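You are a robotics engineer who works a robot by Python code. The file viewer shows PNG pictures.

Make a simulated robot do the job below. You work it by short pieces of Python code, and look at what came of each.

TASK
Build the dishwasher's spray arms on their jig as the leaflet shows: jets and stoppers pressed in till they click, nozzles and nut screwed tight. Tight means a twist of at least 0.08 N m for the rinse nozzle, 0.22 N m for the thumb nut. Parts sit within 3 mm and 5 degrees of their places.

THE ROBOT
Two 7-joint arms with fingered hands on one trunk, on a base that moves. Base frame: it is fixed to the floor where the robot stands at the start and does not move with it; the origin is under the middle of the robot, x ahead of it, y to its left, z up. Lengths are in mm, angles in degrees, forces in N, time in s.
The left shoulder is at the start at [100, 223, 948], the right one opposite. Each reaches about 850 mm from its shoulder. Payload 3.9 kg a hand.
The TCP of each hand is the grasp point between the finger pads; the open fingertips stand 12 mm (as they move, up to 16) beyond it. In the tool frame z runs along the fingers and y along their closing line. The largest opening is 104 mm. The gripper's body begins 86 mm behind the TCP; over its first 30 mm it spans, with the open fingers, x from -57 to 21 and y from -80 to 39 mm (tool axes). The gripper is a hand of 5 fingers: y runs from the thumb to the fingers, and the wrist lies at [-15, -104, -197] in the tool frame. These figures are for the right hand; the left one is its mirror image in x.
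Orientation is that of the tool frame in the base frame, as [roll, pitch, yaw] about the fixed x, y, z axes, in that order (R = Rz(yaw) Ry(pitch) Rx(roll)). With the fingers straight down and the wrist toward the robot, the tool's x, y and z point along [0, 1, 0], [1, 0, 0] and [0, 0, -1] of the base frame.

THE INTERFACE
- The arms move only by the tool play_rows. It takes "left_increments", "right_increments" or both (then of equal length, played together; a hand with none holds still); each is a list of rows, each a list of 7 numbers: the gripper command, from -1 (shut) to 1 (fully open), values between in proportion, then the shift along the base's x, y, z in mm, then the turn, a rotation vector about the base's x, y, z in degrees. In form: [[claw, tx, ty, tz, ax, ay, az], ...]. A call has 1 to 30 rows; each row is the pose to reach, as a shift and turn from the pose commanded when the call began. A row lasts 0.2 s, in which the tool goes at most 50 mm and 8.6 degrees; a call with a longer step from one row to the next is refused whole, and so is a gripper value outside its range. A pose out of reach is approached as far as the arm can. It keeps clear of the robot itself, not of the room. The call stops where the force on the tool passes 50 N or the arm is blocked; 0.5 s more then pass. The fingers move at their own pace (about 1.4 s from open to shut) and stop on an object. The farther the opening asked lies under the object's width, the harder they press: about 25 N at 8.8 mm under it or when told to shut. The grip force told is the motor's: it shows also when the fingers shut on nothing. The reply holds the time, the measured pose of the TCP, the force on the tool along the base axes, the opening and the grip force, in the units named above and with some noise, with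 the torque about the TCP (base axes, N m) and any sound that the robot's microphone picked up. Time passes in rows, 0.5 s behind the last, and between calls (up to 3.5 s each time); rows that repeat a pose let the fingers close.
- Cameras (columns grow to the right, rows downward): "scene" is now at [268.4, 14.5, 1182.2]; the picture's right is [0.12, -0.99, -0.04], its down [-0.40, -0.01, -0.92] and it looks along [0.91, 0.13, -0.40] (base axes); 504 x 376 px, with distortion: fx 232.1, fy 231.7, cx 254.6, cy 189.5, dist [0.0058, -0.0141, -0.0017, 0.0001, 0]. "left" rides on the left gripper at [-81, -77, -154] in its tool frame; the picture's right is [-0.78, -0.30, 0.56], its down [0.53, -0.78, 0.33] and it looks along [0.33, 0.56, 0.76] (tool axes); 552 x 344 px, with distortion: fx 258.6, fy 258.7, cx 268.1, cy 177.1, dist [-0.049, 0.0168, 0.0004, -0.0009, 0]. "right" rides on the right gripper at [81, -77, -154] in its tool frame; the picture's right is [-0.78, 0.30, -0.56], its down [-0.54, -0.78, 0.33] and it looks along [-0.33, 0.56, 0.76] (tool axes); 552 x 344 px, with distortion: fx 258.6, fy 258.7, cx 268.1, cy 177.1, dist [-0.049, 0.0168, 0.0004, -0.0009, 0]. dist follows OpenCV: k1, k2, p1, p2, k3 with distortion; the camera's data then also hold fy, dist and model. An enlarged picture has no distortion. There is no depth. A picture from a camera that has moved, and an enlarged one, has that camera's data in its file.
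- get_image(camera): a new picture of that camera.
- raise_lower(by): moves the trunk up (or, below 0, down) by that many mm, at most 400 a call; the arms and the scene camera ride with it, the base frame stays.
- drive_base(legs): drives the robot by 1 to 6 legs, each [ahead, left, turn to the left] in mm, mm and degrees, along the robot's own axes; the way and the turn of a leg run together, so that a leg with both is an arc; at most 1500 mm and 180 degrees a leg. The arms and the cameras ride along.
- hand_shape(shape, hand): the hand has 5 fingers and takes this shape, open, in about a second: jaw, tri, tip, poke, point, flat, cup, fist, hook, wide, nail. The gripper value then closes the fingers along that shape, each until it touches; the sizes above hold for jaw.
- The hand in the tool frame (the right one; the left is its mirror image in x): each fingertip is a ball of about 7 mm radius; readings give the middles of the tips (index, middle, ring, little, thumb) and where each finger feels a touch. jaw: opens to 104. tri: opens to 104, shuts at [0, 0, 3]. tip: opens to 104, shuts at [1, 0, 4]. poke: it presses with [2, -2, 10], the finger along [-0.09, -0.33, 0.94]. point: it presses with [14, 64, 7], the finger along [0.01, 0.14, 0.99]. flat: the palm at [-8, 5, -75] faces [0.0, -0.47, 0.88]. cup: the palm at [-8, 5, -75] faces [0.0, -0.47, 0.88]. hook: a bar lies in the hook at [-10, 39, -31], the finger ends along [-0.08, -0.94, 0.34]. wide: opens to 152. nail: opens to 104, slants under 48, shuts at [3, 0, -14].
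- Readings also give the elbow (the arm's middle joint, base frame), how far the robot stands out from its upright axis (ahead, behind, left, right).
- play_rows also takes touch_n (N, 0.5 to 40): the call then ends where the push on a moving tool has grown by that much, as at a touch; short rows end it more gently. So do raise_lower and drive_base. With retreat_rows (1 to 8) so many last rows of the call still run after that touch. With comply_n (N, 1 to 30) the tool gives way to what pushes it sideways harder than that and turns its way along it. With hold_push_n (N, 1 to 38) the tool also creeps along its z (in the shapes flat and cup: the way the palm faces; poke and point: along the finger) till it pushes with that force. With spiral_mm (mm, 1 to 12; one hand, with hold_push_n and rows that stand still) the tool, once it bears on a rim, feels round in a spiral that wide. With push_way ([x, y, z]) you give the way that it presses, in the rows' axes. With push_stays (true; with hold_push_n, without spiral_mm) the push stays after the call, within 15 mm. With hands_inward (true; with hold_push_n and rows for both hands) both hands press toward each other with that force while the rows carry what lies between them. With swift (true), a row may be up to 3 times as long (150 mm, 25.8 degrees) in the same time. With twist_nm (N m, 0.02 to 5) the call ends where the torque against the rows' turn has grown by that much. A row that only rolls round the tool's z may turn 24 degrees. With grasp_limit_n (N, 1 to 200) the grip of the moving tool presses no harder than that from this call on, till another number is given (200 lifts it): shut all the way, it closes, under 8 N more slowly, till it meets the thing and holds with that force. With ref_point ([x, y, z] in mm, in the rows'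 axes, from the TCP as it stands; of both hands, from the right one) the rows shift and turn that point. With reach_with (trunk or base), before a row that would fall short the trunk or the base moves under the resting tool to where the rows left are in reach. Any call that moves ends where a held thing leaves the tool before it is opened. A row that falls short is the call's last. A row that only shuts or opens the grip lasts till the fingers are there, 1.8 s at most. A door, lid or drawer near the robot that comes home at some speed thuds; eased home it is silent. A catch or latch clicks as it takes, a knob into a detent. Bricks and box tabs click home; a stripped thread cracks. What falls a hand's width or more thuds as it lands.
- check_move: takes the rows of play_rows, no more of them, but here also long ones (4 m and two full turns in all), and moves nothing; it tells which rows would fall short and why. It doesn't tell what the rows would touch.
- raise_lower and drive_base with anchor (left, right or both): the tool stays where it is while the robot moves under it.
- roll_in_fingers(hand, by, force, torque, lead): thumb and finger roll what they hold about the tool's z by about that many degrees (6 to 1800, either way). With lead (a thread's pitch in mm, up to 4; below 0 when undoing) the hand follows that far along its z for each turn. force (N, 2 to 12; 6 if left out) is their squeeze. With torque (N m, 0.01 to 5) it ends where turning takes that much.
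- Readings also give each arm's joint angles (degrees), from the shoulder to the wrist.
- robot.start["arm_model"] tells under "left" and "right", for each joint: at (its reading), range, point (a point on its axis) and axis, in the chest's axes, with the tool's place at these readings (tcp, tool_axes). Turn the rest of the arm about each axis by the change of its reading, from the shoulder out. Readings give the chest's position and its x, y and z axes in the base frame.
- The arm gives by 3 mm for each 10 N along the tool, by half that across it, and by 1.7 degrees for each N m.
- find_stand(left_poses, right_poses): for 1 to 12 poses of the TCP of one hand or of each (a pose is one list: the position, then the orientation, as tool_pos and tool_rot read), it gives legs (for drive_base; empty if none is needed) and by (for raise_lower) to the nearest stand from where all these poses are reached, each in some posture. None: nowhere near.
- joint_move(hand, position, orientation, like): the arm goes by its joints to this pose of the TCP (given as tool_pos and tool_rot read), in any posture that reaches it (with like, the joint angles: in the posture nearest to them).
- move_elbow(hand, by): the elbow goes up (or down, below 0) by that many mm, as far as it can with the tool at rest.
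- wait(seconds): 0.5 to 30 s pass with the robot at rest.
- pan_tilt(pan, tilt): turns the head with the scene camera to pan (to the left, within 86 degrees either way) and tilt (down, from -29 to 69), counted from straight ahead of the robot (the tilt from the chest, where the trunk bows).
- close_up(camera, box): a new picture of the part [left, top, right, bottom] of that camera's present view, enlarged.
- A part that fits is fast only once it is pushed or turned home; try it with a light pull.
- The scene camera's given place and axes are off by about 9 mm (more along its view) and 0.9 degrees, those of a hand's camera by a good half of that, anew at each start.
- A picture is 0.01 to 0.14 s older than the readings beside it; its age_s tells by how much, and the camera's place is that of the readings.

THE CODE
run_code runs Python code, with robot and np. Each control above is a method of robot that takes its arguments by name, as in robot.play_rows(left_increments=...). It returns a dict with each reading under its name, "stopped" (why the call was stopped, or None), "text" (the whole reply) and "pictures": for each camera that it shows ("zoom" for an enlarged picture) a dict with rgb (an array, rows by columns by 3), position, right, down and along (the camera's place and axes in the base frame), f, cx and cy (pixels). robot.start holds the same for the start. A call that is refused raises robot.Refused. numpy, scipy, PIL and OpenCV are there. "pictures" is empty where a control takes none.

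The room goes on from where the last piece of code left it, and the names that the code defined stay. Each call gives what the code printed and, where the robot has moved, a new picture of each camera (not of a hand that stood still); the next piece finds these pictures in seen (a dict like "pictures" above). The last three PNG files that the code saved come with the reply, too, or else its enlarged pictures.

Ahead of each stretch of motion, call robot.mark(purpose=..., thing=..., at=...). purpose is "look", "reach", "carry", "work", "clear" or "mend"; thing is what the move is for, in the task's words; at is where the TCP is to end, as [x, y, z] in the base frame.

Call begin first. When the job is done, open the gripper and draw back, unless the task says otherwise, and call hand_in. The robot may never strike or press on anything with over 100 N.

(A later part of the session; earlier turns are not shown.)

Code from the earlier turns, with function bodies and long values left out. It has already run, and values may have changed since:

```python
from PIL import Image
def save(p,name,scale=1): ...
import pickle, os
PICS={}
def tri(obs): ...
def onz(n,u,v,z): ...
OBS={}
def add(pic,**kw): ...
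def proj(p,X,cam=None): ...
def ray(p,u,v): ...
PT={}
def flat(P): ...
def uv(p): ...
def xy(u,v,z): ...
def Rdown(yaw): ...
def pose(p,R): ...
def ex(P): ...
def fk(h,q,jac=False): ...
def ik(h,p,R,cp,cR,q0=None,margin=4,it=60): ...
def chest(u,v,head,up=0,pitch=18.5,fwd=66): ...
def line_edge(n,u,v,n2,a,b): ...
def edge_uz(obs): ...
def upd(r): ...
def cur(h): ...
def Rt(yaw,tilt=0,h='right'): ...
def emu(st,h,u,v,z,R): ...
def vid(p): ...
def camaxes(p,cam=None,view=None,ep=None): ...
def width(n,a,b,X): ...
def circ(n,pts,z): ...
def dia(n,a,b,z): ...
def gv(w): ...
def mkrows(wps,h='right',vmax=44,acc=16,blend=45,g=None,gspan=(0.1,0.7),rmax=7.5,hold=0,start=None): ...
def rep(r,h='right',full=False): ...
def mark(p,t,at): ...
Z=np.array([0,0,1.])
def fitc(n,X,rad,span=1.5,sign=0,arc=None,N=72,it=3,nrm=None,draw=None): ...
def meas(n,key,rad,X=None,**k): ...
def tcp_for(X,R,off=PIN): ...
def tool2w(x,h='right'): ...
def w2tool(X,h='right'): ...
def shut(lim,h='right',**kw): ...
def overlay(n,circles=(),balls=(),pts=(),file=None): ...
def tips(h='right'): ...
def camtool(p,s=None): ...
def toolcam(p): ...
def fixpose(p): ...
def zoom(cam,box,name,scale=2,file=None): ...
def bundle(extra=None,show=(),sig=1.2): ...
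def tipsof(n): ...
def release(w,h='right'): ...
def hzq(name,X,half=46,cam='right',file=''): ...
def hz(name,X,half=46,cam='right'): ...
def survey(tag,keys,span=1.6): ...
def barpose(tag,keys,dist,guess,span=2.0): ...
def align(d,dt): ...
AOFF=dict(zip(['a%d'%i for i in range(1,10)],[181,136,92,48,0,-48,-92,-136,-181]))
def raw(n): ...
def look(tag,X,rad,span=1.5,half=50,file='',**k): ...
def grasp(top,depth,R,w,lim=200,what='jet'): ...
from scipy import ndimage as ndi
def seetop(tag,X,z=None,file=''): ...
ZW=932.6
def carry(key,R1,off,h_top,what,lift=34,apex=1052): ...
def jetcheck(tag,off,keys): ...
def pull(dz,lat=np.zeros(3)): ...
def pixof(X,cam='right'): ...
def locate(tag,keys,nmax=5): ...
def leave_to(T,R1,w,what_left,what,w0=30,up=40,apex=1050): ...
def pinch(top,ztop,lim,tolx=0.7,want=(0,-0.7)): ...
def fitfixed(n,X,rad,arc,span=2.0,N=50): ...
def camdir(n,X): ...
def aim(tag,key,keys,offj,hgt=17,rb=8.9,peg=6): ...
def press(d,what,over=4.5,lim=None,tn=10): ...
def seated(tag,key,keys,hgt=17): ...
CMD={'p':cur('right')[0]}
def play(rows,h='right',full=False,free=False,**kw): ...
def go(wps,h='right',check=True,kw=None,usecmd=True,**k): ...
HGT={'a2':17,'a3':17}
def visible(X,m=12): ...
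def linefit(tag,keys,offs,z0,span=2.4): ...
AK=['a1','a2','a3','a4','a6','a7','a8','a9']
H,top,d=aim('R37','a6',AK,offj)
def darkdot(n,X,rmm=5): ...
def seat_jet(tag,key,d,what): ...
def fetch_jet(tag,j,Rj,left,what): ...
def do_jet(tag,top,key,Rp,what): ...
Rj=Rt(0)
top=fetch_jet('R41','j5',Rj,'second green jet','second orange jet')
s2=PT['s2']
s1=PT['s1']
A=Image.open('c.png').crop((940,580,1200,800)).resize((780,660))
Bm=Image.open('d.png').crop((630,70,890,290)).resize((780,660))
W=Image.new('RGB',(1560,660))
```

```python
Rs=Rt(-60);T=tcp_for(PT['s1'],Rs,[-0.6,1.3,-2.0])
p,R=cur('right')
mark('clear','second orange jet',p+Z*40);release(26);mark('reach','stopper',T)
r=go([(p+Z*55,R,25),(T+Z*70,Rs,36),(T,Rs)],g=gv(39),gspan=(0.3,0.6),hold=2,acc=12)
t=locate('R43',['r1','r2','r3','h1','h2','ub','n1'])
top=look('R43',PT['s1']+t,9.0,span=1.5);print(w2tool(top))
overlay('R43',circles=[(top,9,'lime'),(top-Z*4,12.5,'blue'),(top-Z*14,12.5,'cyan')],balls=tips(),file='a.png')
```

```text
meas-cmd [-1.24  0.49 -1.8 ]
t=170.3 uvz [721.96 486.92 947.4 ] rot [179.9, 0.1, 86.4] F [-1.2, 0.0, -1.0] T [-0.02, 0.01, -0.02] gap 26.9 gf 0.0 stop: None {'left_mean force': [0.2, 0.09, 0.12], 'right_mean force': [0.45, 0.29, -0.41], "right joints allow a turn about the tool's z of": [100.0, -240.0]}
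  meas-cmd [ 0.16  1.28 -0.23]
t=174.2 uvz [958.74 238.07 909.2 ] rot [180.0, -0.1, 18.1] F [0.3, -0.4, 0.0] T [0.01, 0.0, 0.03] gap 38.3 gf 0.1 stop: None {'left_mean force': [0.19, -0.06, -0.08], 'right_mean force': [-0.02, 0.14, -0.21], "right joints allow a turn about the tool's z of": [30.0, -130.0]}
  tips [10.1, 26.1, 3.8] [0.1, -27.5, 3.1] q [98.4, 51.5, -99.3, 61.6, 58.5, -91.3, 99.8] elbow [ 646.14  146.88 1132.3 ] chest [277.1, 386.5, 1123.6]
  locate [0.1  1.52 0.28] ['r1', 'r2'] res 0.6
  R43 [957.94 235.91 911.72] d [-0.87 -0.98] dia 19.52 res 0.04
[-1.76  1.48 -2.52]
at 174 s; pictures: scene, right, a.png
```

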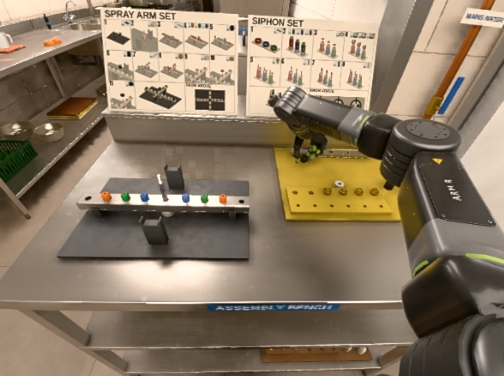

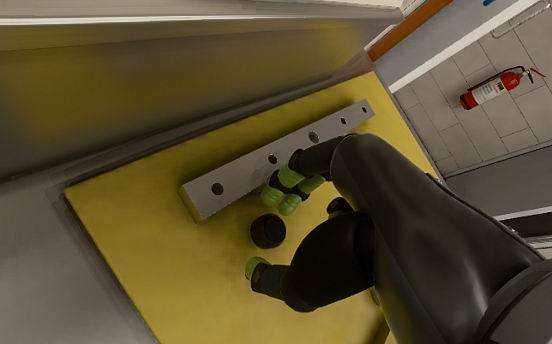

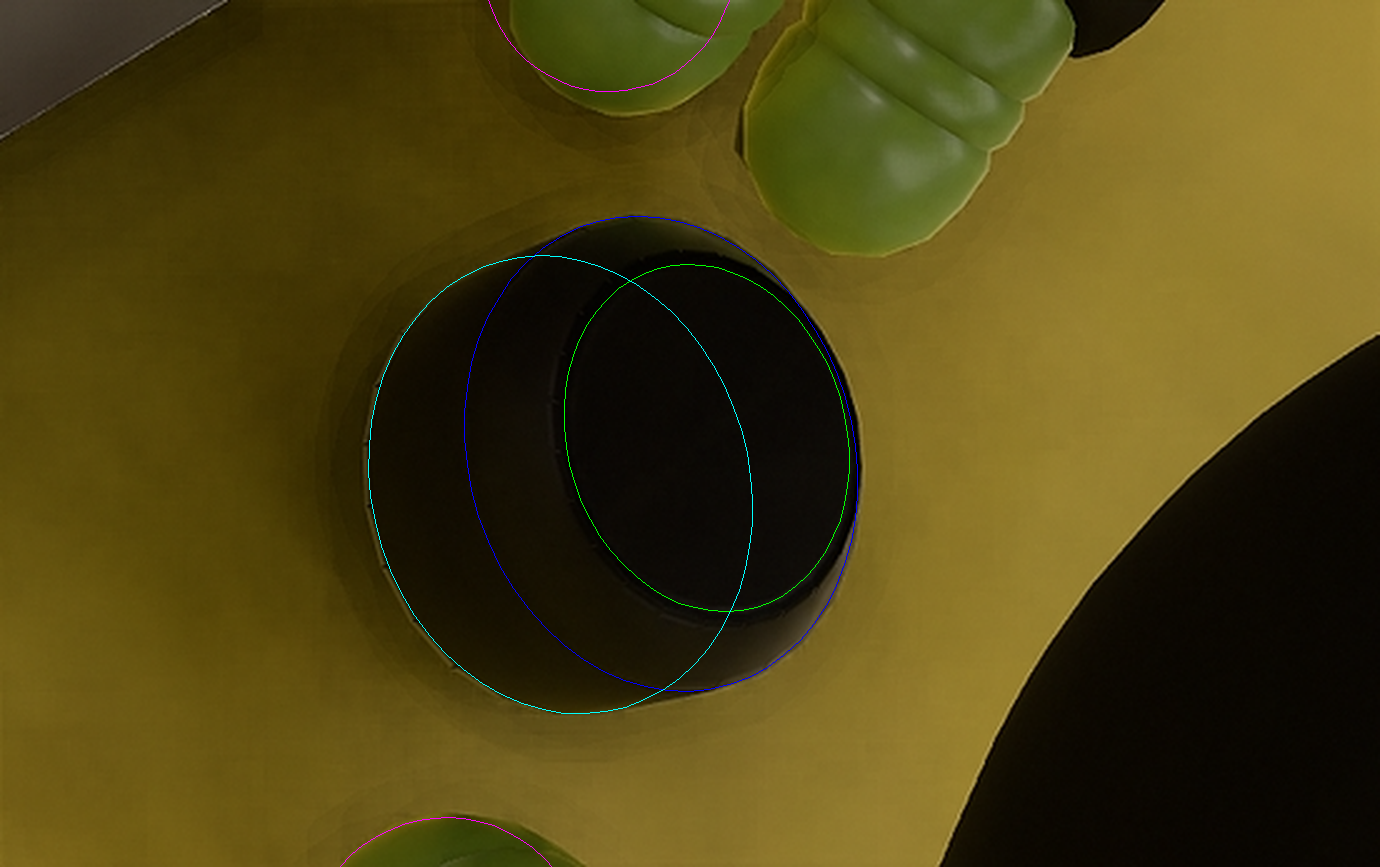

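```python
def stoppose(tag,guess):
    hzq(tag,guess,50);raw(tag);a=camdir(tag,guess)
    b,e1=fitfixed(tag,guess-Z*14,12.5,(a-85,a+30),span=2.5)
    tp,e2=fitfixed(tag,b+Z*14,9.75,(a+120,a+240),span=1.2)
    print('  stopper base',uv(b),'tool',w2tool(b+Z*14),'top-base',uv(tp-b)[:2],round(e1,2),round(e2,2));return b,tp
r=pinch(top,-2.3,16,tolx=0.8,want=(-0.7,1.3))
b,tp=stoppose('R44',tool2w([-0.7,1.3,-2.5]));offs_=w2tool(b+Z*14)
overlay('R44',circles=[(b+Z*14,9.75,'lime'),(b+Z*10,12.5,'blue'),(b,12.5,'cyan')],file='b.png')
Rp=Rt(45)
p,R=cur('right');T=tcp_for(PT['a1']+Z*29,Rp,offs_);mark('carry','stopper',T-Z*15)
r=go([(p+Z*65,R,25),(xy(800,540,1052),Rt(10),120),(T*[1,1,0]+Z*1045,Rp,50),(T,Rp)],hold=2)
H=linefit('R45',AK,AOFF,ZW+0.6);b,tp=stoppose('R45',tool2w(offs_));print('to go',uv(H['a1']-b))
overlay('R45',circles=[(b+Z*14,9.75,'lime'),(b+Z*10,12.5,'blue'),(b,12.5,'cyan'),(H['a1'],7.5,'red')],file='a.png');hz('S45',b,42,cam='scene');
```

```text
adjust [-1.06  0.    0.  ]
  meas-cmd [ 0.21 -0.43 -0.21]
t=176.2 uvz [957.95 236.47 909.1 ] rot [180.0, -0.1, 18.1] F [0.2, -1.0, 0.6] T [0.02, 0.0, 0.0] gap 18.3 gf 12.0 stop: None {'left_mean force': [-0.02, 0.11, 0.03], 'right_mean force': [-0.13, 0.23, 0.05], 'right_touch': [[6.0, 10.1, 4.2], [-8.6, 10.2, 3.3], None, None, [0.1, -13.7, 3.5]], "right joints allow a turn about the tool's z of": [30.0, -130.0]}
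  tips [9.5, 13.2, 4.1] [0.2, -17.7, 1.9] q [98.5, 51.7, -99.3, 62.0, 58.5, -91.4, 99.9] elbow [ 644.06  147.57 1128.7 ] chest [277.1, 386.6, 1123.6]
  stopper base [955.33 235.91 897.6 ] tool [-2.55 -0.81 -2.5 ] top-base [ 0.19 -0.18] 0.06 0.02
  meas-cmd [-0.07 -0.48  1.1 ]
t=181.6 uvz [727.15 805.08 960.2 ] rot [-179.8, -0.1, 123.2] F [1.2, 0.6, 0.2] T [0.03, 0.0, 0.01] gap 15.3 gf 16.0 stop: None {'left_mean force': [-0.04, -0.05, 0.37], 'right_mean force': [-0.22, -0.1, -0.04], 'right_touch': [[5.2, 10.5, 3.7], [-8.1, 10.6, 3.7], None, None, [-0.7, -12.0, 3.4]], "right joints allow a turn about the tool's z of": [50.0, -60.0]}
  tips [9.5, 13.2, 4.1] [-0.4, -17.1, 3.2] q [100.0, 2.7, -89.9, 59.4, 68.6, -65.2, 45.6] elbow [ 618.62  418.85 1140.  ] chest [277.2, 389.2, 1118.2]
  line shift [0. 0. 0.] turn 0.0 n 0 res None
  stopper base [728.57 803.04 948.7 ] tool [-2.45 -0.44 -2.5 ] top-base [0.04 0.18] 0.06 0.04
to go [ -0.12   0.15 -15.5 ]
at 182 s; pictures: scene, right, b.png, a.png, S45.png
```

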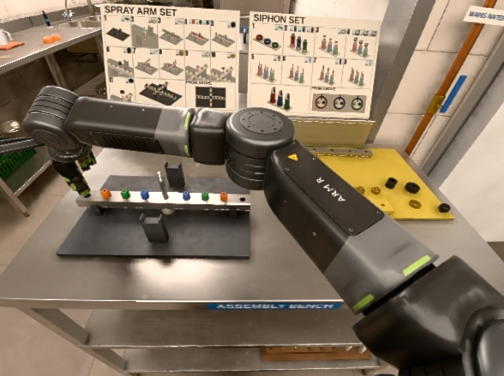

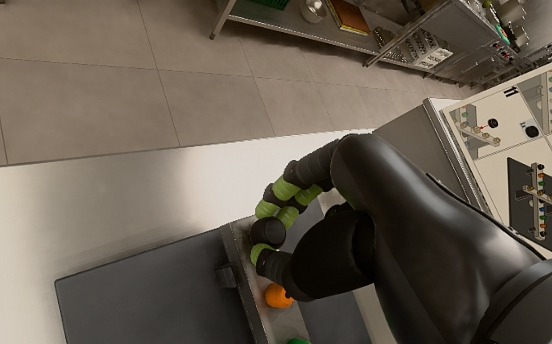

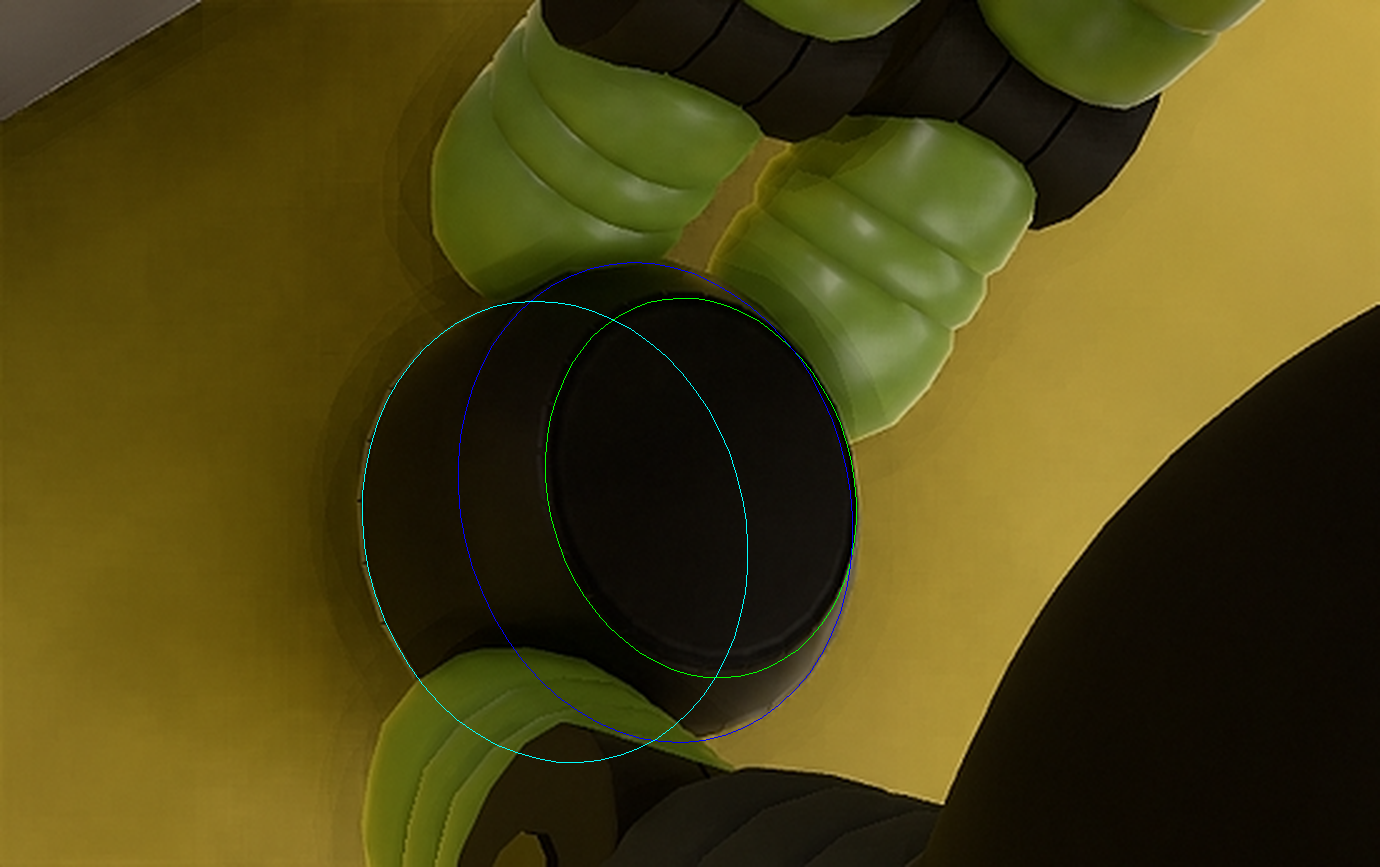

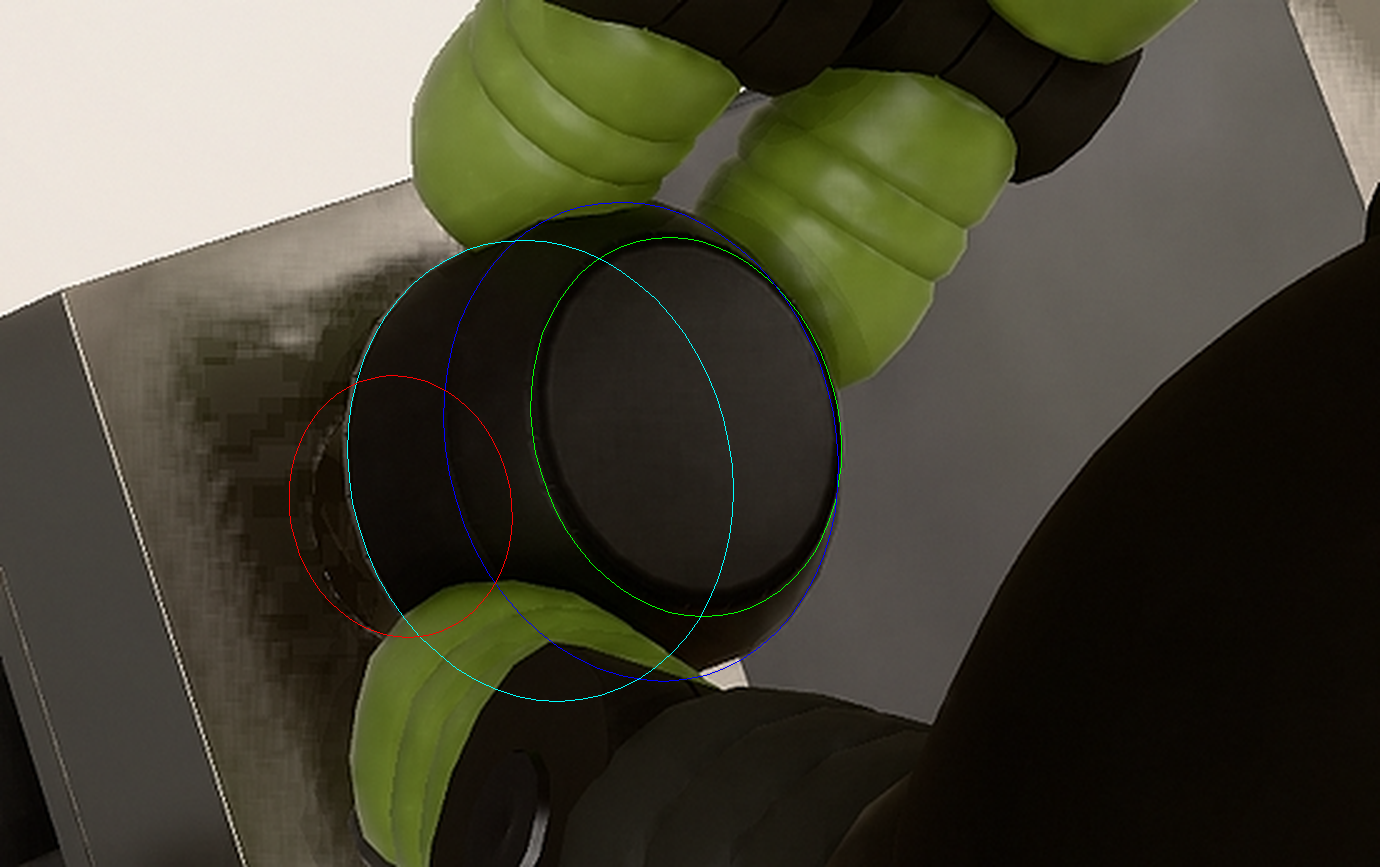

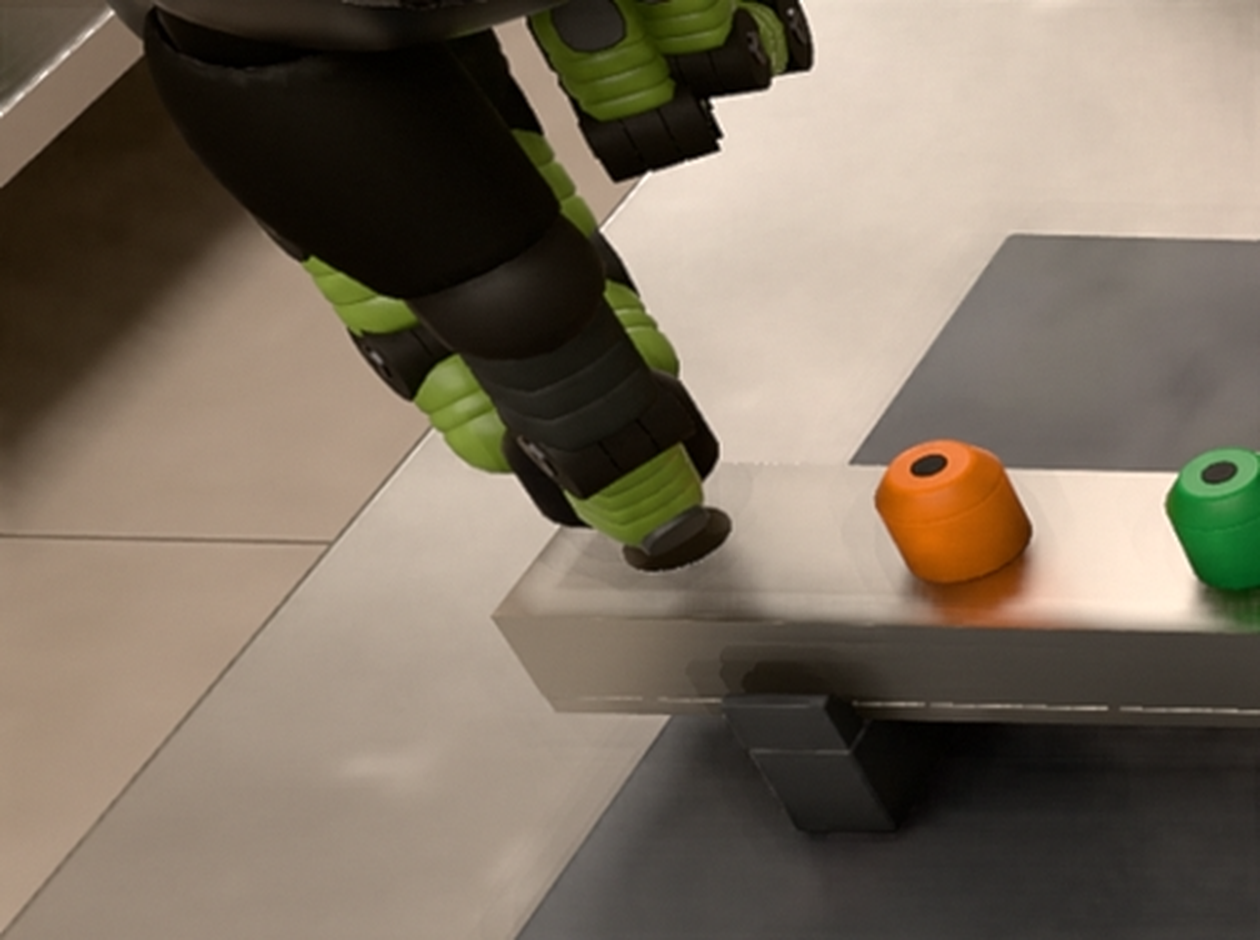

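```python
zz=ZW+0.6
dA=(PT['a1']-PT['a9']);dA/=np.linalg.norm(dA);nA=np.cross(dA,Z)
cn=onz('R45',63,291,zz);h1=cn-dA*19+nA*17.8;print('corner',uv(h1-H['a1']))
hzq('R45o',PT['a2'],50);a=camdir('R45o',PT['a2']);bo,e=fitfixed('R45o',H['a2'],8.9,(a-80,a+60),span=2.5);print('jet foot',uv(bo-H['a2']),e)
he,e=fitfixed('R45',h1,7.5,(a-75,a-10),span=1.0);print('hole edge',uv(he-H['a1']),e)
overlay('R45',circles=[(h1,7.5,'red'),(bo+dA*45,7.5,'yellow')],file='a.png');overlay('R45o',circles=[(bo,8.9,'cyan')],file='b.png')
```

```text
corner [ 1.18 -1.19  0.  ]
jet foot [ 1.24 -1.22  0.  ] 0.14535945441165765
hole edge [ 1.57 -0.57  0.  ] 0.20414573124445123
at 182 s; pictures: a.png, b.png
```

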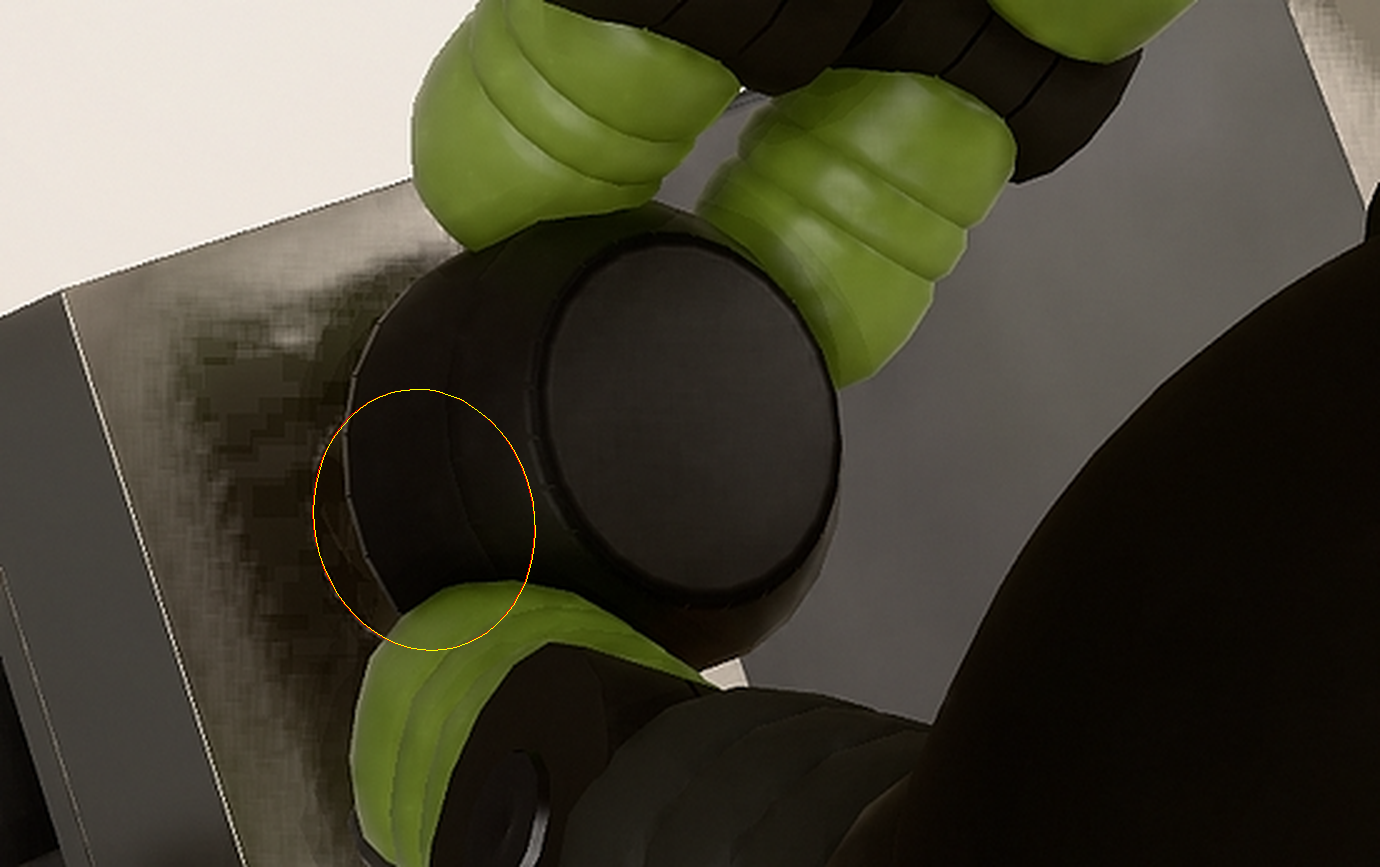

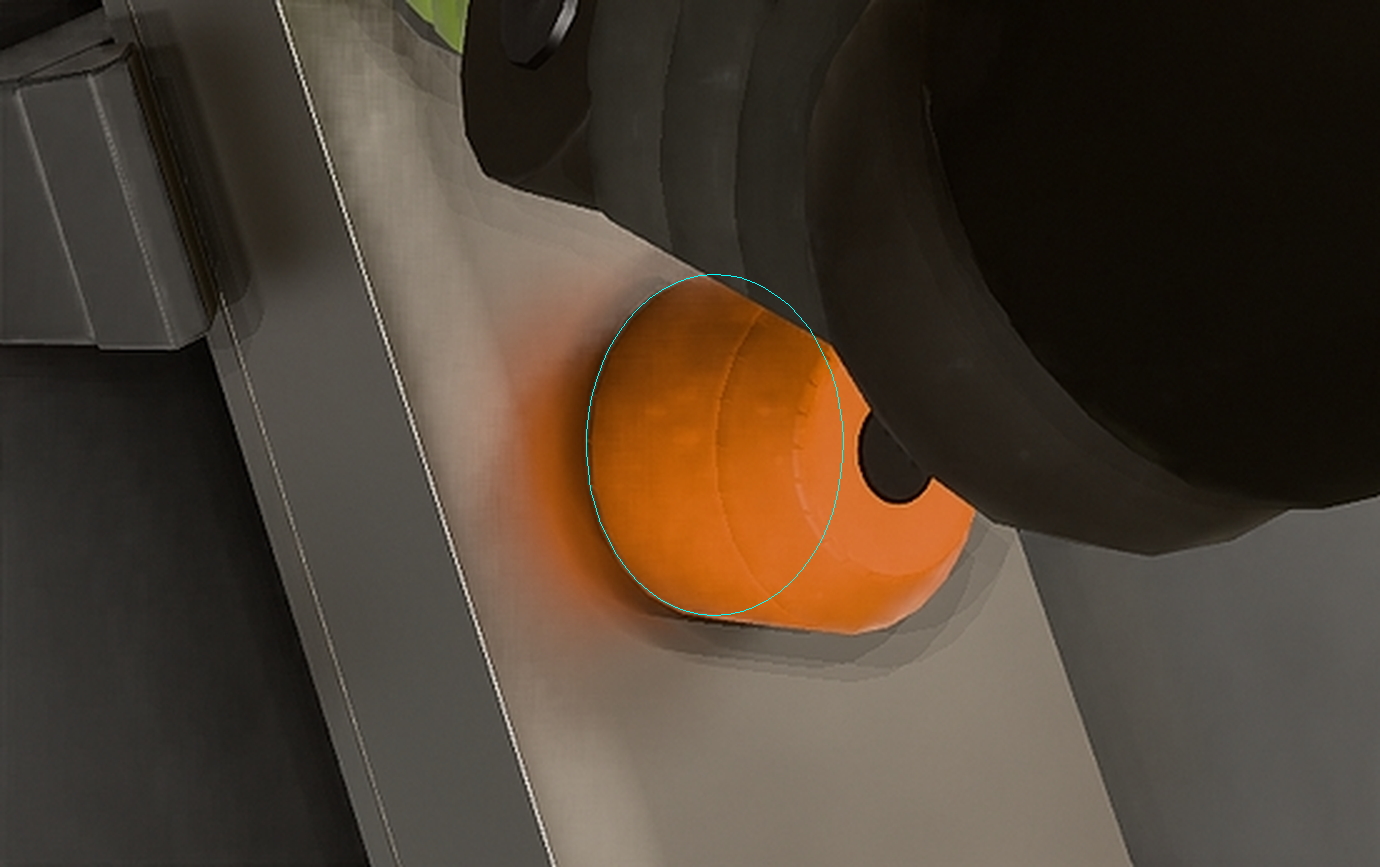

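```python
d=h1-b;print(uv(d))
r=press(d,'stopper',over=5.5,tn=14)
b,tp=stoppose('R46',tool2w(offs_))
hzq('R46o',PT['a2'],50);bo,e=fitfixed('R46o',H['a2']+(h1-H['a1']),8.9,(a-80,a+60),span=2.5);print('jet foot',uv(bo-H['a2']),e,'stopper vs seat',uv(b-bo-dA*45))
overlay('R46',circles=[(bo+dA*45+Z*14,9.75,'lime'),(bo+dA*45,12.5,'cyan')],file='a.png');hz('S46',b,42,cam='scene');
```

```text
[  1.06  -1.04 -15.5 ]
  meas-cmd [-0.93  0.02  8.15]
t=184.1 uvz [727.31 804.3  946.8 ] rot [179.6, -0.3, 123.3] F [0.9, 1.0, 11.4] T [0.07, 0.0, 0.01] gap 15.3 gf 15.8 stop: None {'right_touch': [[6.6, 11.6, 7.2], [-8.1, 10.8, 3.7], None, None, [0.4, -14.0, 4.8]], "right joints allow a turn about the tool's z of": [60.0, -60.0]}
  tips [9.5, 13.2, 4.1] [-0.4, -17.1, 3.2] q [97.7, 2.9, -90.9, 59.5, 67.0, -63.0, 46.5] elbow [ 620.76  415.41 1138.2 ] chest [274.7, 388.1, 1125.4]
  stopper base [728.95 802.34 935.28] tool [-2.53 -0.21 -2.5 ] top-base [0.14 0.05] 0.08 0.02
jet foot [ 0.86 -1.    0.  ] 0.1313083768040908 stopper vs seat [-0.36  0.16  2.08]
at 184 s; pictures: scene, right, a.png, S46.png
```

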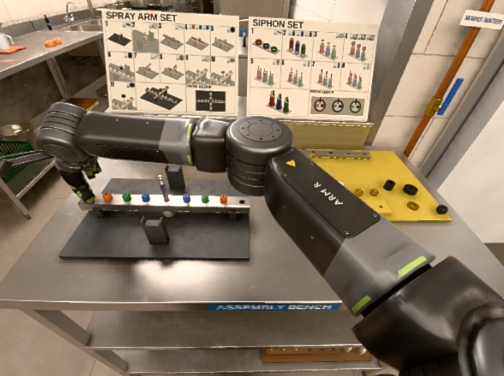

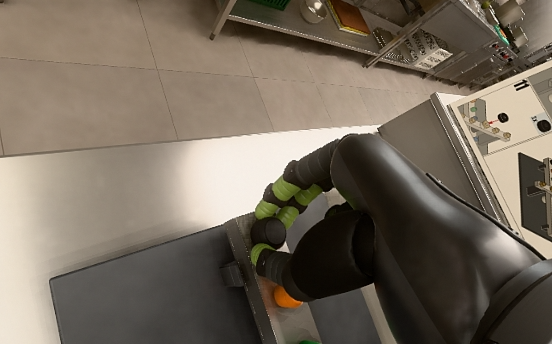

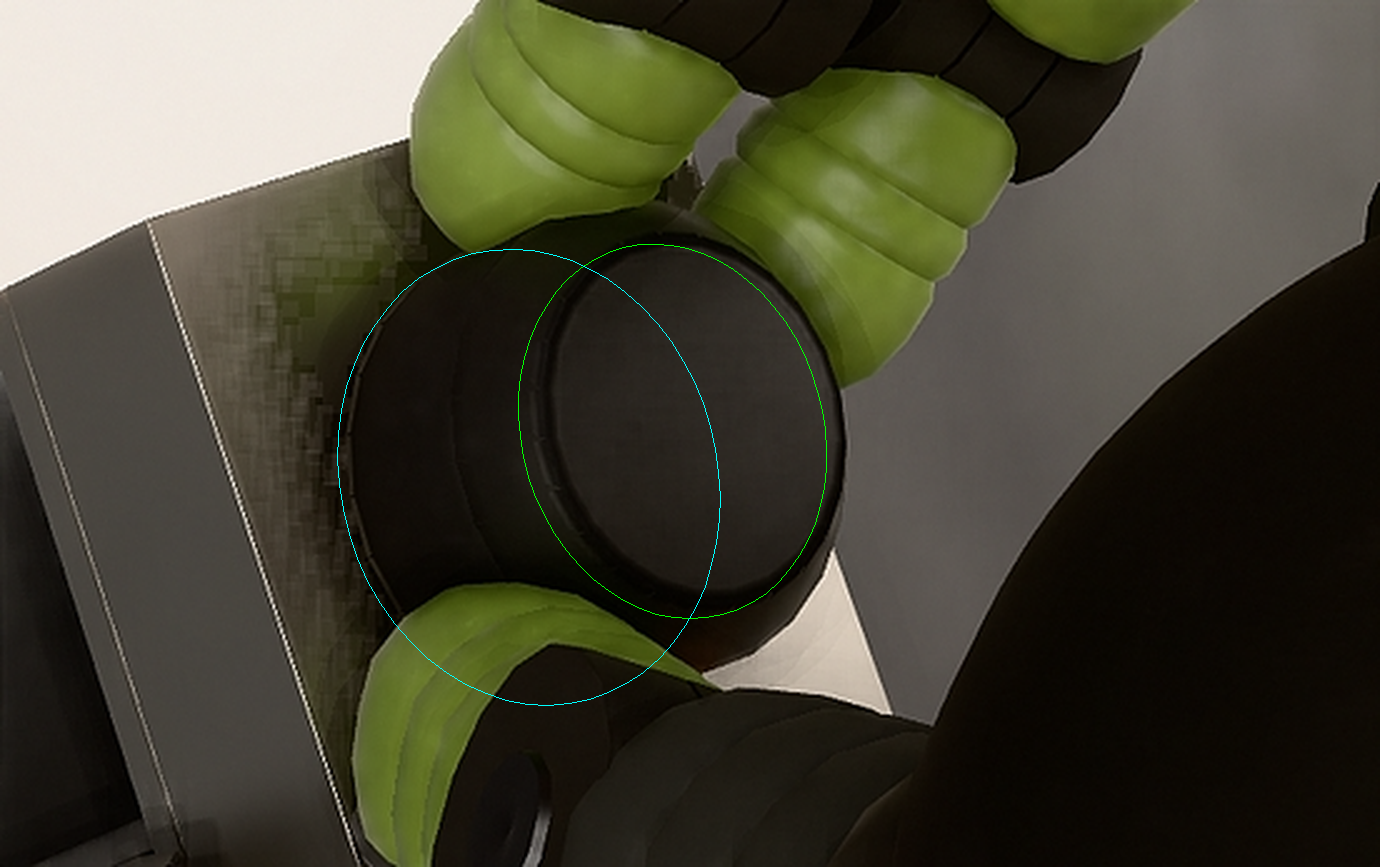

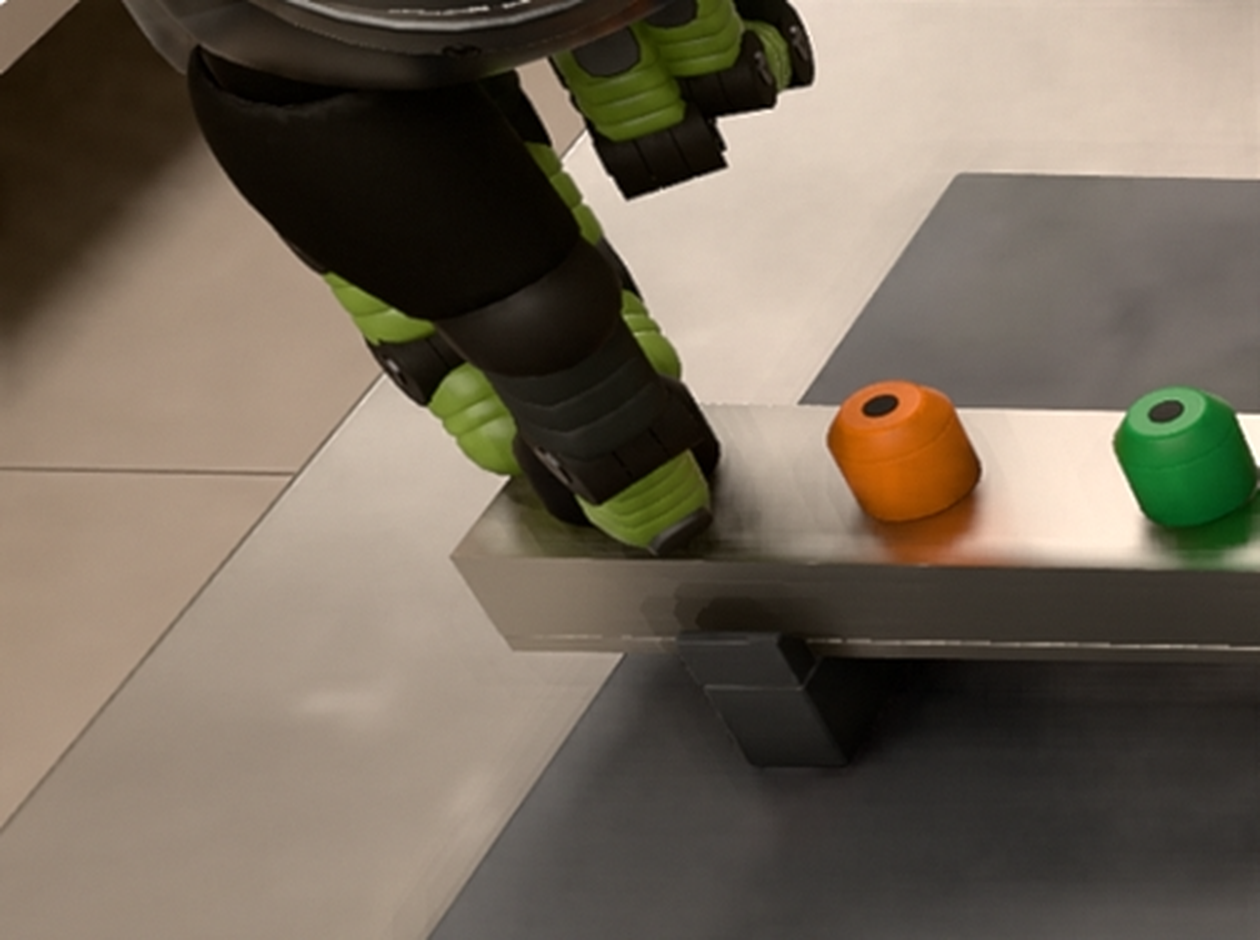

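```python
mark('work','stopper',cur('right')[0]-Z*2)
r=play([[-1,0,0,-z,0,0,0] for z in (0.5,2,3.5,5,6.5,8,8)],full=True,touch_n=13,grasp_limit_n=25)
b,tp=stoppose('R47',tool2w(offs_))
hzq('R47o',PT['a2'],50);bo,e=fitfixed('R47o',H['a2']+(h1-H['a1']),8.9,(a-80,a+60),span=2.5);print('jet foot',uv(bo-H['a2']),e,'stopper vs seat',uv(b-bo-dA*45))
overlay('R47',circles=[(bo+dA*45+Z*14,9.75,'lime'),(bo+dA*45,12.5,'cyan')],file='a.png')
```

```text
meas-cmd [-0.8   0.36 15.75]
t=185.6 uvz [727.44 804.63 946.4 ] rot [179.3, -0.5, 123.2] F [-1.2, -0.5, 23.7] T [-0.01, 0.11, 0.03] gap 14.4 gf 25.7 stop: None {'right_touch': [[6.2, 10.8, 7.5], [-7.8, 11.1, 3.6], None, None, [-0.3, -14.9, 5.6]], "right joints allow a turn about the tool's z of": [60.0, -60.0]}
  tips [8.9, 11.9, 3.7] [-1.5, -16.3, 2.1] q [97.4, 2.9, -90.8, 59.4, 66.5, -62.6, 46.6] elbow [ 619.02  419.85 1136.1 ] chest [273.0, 386.5, 1124.7]
  stopper base [729.37 802.66 934.87] tool [-2.74 -0.   -2.5 ] top-base [0.3  0.03] 0.14 0.04
jet foot [ 1.18 -1.09  0.  ] 0.1333108552946891 stopper vs seat [-0.26  0.56  1.67]
at 186 s; pictures: scene, a.png
```

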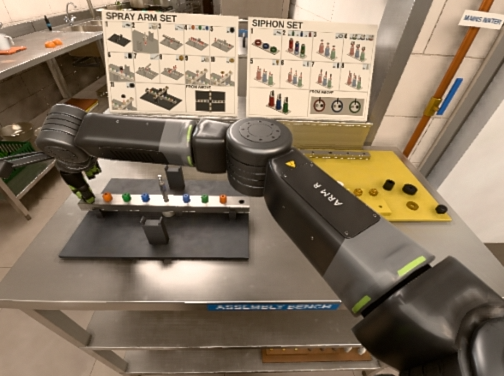

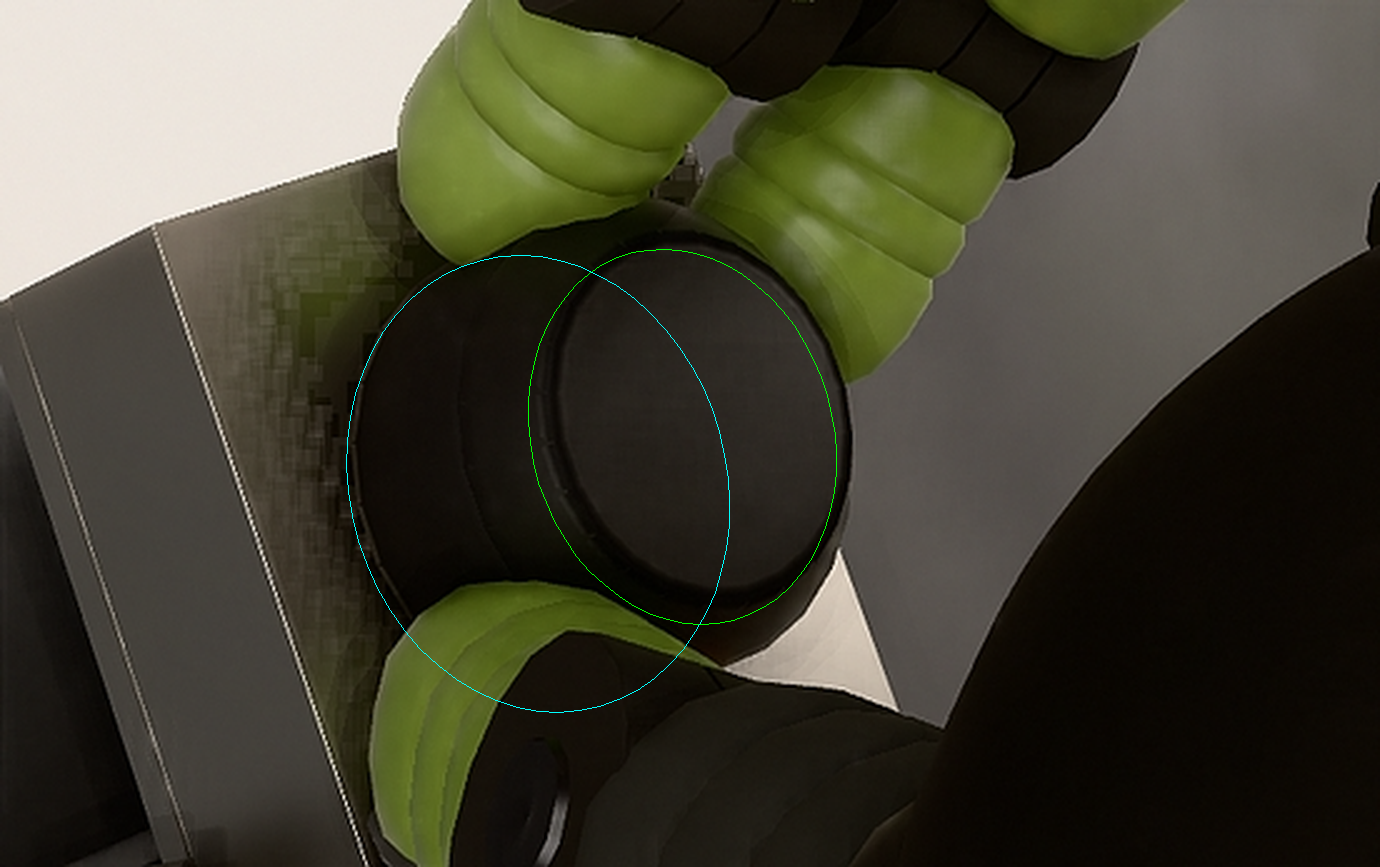

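```python
p,R=cur('right');mark('mend','stopper',p+Z*3)
lat=(p-CMD['p'])*[1,1,0]*0.5+R.apply([-1.5,0,0])*[1,1,0]
row=lambda g,z,k=1:[g,*map(float,lat*k+Z*z),0,0,0]
r=play([row(-1,8,0),row(-1,14,0),row(gv(32),14,0),row(gv(32),18.6),row(gv(32),18.6),row(-1,18.6)],full=True,grasp_limit_n=18)
b,tp=stoppose('R48',bo+dA*45+Z*15.5);print('TCP above bar',cur('right')[0][2]-zz)
mark('work','stopper',cur('right')[0]-Z*2)
r=play([[-1,0,0,-z,0,0,0] for z in (1.5,3,5,7,9,11,12)],full=True,touch_n=17)
hzq('R49o',PT['a2'],50);bo,e=fitfixed('R49o',H['a2']+(h1-H['a1']),8.9,(a-80,a+60),span=2.5)
b,tp=stoppose('R49',bo+dA*45+Z*14);print('stopper vs seat',uv(b-bo-dA*45),uv(tp-bo-dA*45))
overlay('R49',circles=[(bo+dA*45+Z*14,9.75,'lime'),(bo+dA*45,12.5,'cyan')],file='a.png')
```

```text
meas-cmd [-0.1  -1.85  1.25]
t=188.7 uvz [728.8  801.55 950.5 ] rot [-179.8, -0.1, 123.3] F [-2.3, -0.6, 2.1] T [-0.01, -0.01, -0.01] gap 23.8 gf 15.0 stop: None {'left_mean force': [-0.16, 0.06, 0.09], 'right_mean force': [-0.75, -0.6, 0.84], 'right_touch': [[5.8, 15.6, 4.3], [-6.7, 13.8, 3.7], None, None, [0.5, -7.7, 2.9]], "right joints allow a turn about the tool's z of": [60.0, -60.0]}
  tips [7.6, 19.3, 2.6] [1.3, -14.4, 1.7] q [97.9, 3.1, -90.2, 59.6, 67.2, -64.0, 45.9] elbow [ 617.69  413.45 1139.8 ] chest [275.2, 388.7, 1124.4]
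  stopper base [729.77 803.24 934.7 ] tool [0.51 1.89 1.79] top-base [1.16 1.48] 0.3 0.25
TCP above bar 17.299999999999955
  meas-cmd [-0.74 -0.25  9.85]
t=190.4 uvz [728.16 803.15 947.1 ] rot [179.5, -0.1, 123.3] F [-3.0, -3.6, 14.2] T [0.02, -0.06, 0.01] gap 23.7 gf 17.8 stop: None {'right_touch': [[4.8, 13.4, 2.5], [-7.1, 14.7, 3.0], None, None, [-0.1, -9.4, 2.4]], "right joints allow a turn about the tool's z of": [60.0, -60.0], 'heard': 'snap'}
  tips [8.5, 18.3, 3.6] [1.3, -14.4, 1.7] q [97.3, 3.1, -90.2, 59.7, 66.4, -63.4, 46.3] elbow [ 621.26  416.44 1137.9 ] chest [274.1, 388.0, 1123.9]
  stopper base [732.07 804.01 933.2 ] tool [-2.15  3.37 -0.07] top-base [0.34 0.05] 0.08 0.03
stopper vs seat [0.32 0.49 0.  ] [ 0.66  0.54 14.  ]
at 190 s; pictures: scene, right, a.png
```

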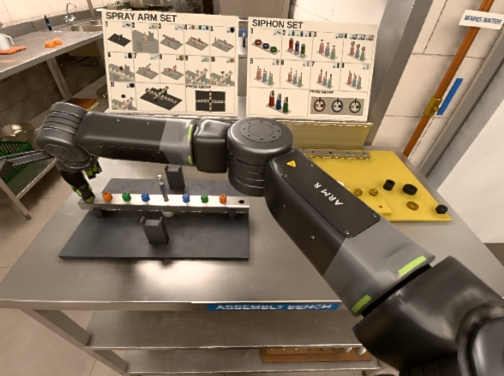

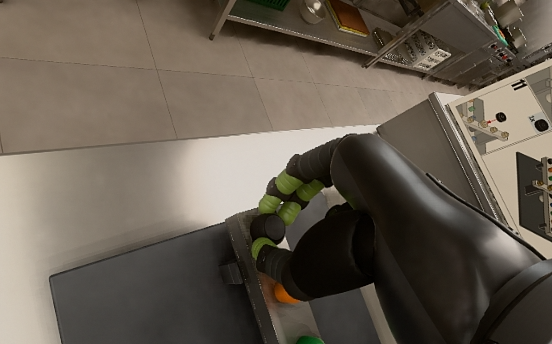

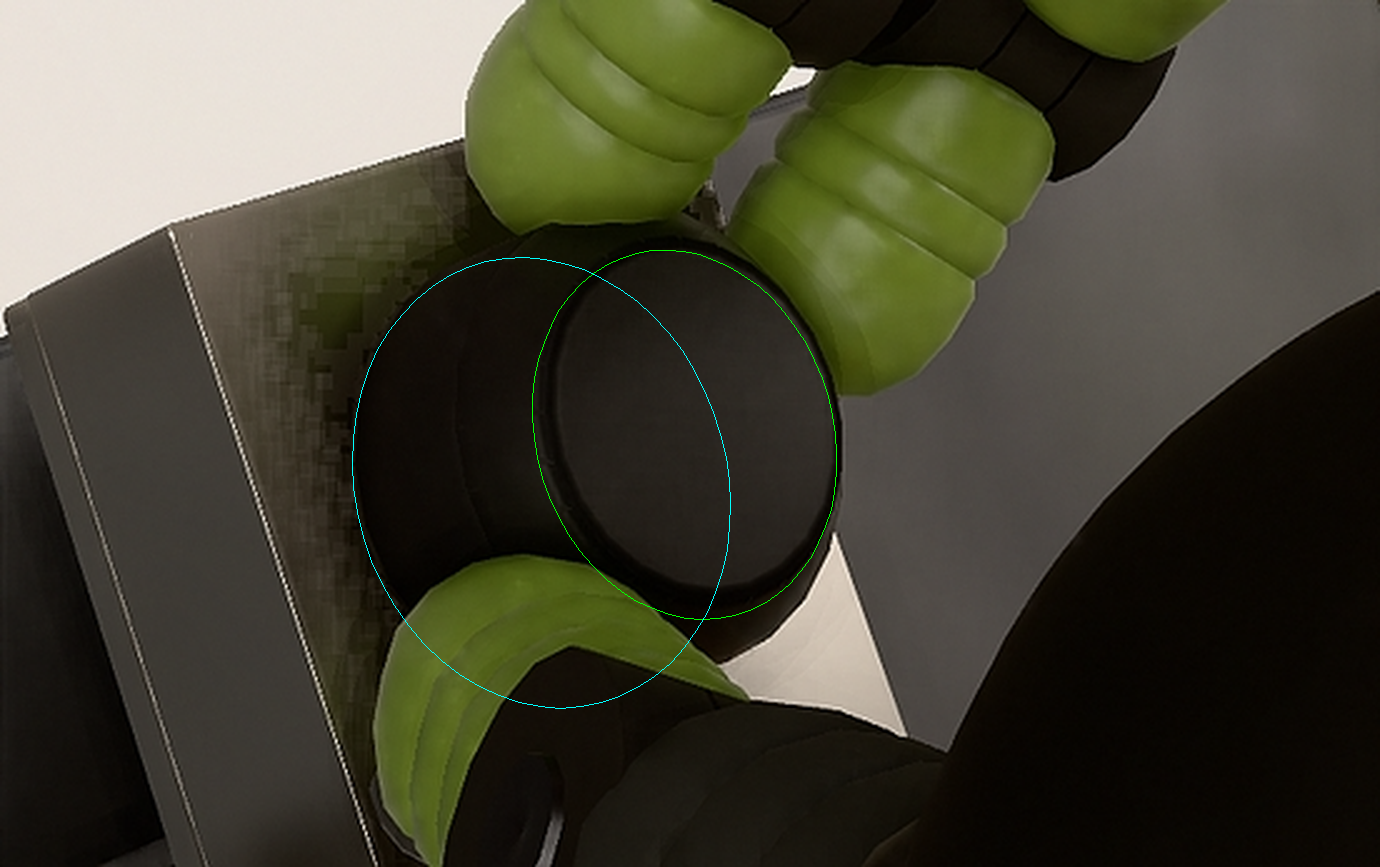

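```python
mark('work','stopper, light pull',cur('right')[0]+Z*2)
r=play([[-1,0,0,z,0,0,0] for z in (5,9,11.5,11.5,11.5)])
hzq('R50o',PT['a2'],50);bo,e=fitfixed('R50o',bo,8.9,(a-80,a+60),span=2.5)
b,tp=stoppose('R50',bo+dA*45+Z*14);e=uv(tp-bo-dA*45);print('stopper vs seat',e)
assert np.linalg.norm(e[:2])<1.3
PT['s2']=tri([o for o in OBS['s2']])[0];PT['s2']=onz('R0b',829,714,911.5);print(uv(PT['s2']),uv(onz('S0b',1075,647,911.5)))
Rs=Rt(-25);T=tcp_for(PT['s2'],Rs,[-0.7,1.3,-0.4]);p,R=cur('right')
mark('clear','stopper',p+Z*40);release(34);mark('reach','second stopper',T)
r=go([(p*[1,1,0]+Z*1048,R,50),(xy(728,520,1050),Rt(22),120),(T+Z*66,Rs,40),(T,Rs)],g=gv(40),gspan=(0.3,0.6),hold=2,acc=14,vmax=48)
t=locate('R51',['wa','sp','nut','n4','n3'])
b,tp=stoppose('R51',PT['s2']+t)
overlay('R51',circles=[(b+Z*14,9.75,'lime'),(b+Z*10,12.5,'blue'),(b,12.5,'cyan')],file='a.png')
```

```text
meas-cmd [-1.79 -1.59  0.35]
t=191.6 uvz [727.11 801.81 949.1 ] rot [-179.7, -0.1, 123.2] F [-2.2, -2.3, 0.4] T [-0.02, -0.01, -0.04] gap 23.0 gf 18.1 stop: None {'left_mean force': [-0.25, 0.14, 0.09], 'right_mean force': [-3.37, -1.41, 1.17], 'right_touch': [[5.5, 13.7, 2.0], [-6.2, 13.1, 3.2], None, None, [0.2, -9.0, 3.4]], "right joints allow a turn about the tool's z of": [60.0, -60.0]}
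  stopper base [731.03 802.65 933.2 ] tool [-2.17  3.38  1.88] top-base [0.42 0.06] 0.12 0.04
stopper vs seat [ 0.69  0.36 14.  ]
[730.68 -98.41 911.5 ] [731.82 -98.39 911.5 ]
  meas-cmd [-0.67 -1.56 -0.75]
t=193.1 uvz [728.23 801.84 948.  ] rot [-179.8, -0.1, 123.2] F [-0.5, 0.7, -0.4] T [0.01, -0.03, 0.03] gap 33.9 gf 0.1 stop: None {'left_mean force': [-0.15, -0.12, 0.04], 'right_mean force': [-0.82, -0.42, 0.04], "right joints allow a turn about the tool's z of": [60.0, -60.0]}
  meas-cmd [-1.61 -0.23 -0.4 ]
t=199.4 uvz [728.19 -97.46 910.7 ] rot [179.8, -0.1, 53.7] F [-0.4, 0.0, 0.4] T [0.0, 0.0, -0.03] gap 40.1 gf 0.1 stop: None {'left_mean force': [0.24, -0.14, -0.36], 'right_mean force': [0.1, -0.03, 0.06], "right joints allow a turn about the tool's z of": [100.0, -130.0]}
  tips [8.8, 26.7, 4.0] [-0.1, -28.3, 2.8] q [115.4, 124.9, -98.2, 99.9, 61.9, -67.8, 30.2] elbow [ 329.01  -66.46 1059.  ] chest [275.2, 384.4, 1122.0]
  skip wa 5.45 0.19
  fail nut
  locate [-0.59  0.36 -0.06] ['sp'] res 0.0
  stopper base [731.71 -98.21 897.44] tool [ 0.78  3.51 -0.73] top-base [0.13 0.03] 0.03 0.03
at 199 s; pictures: scene, right, a.png
```

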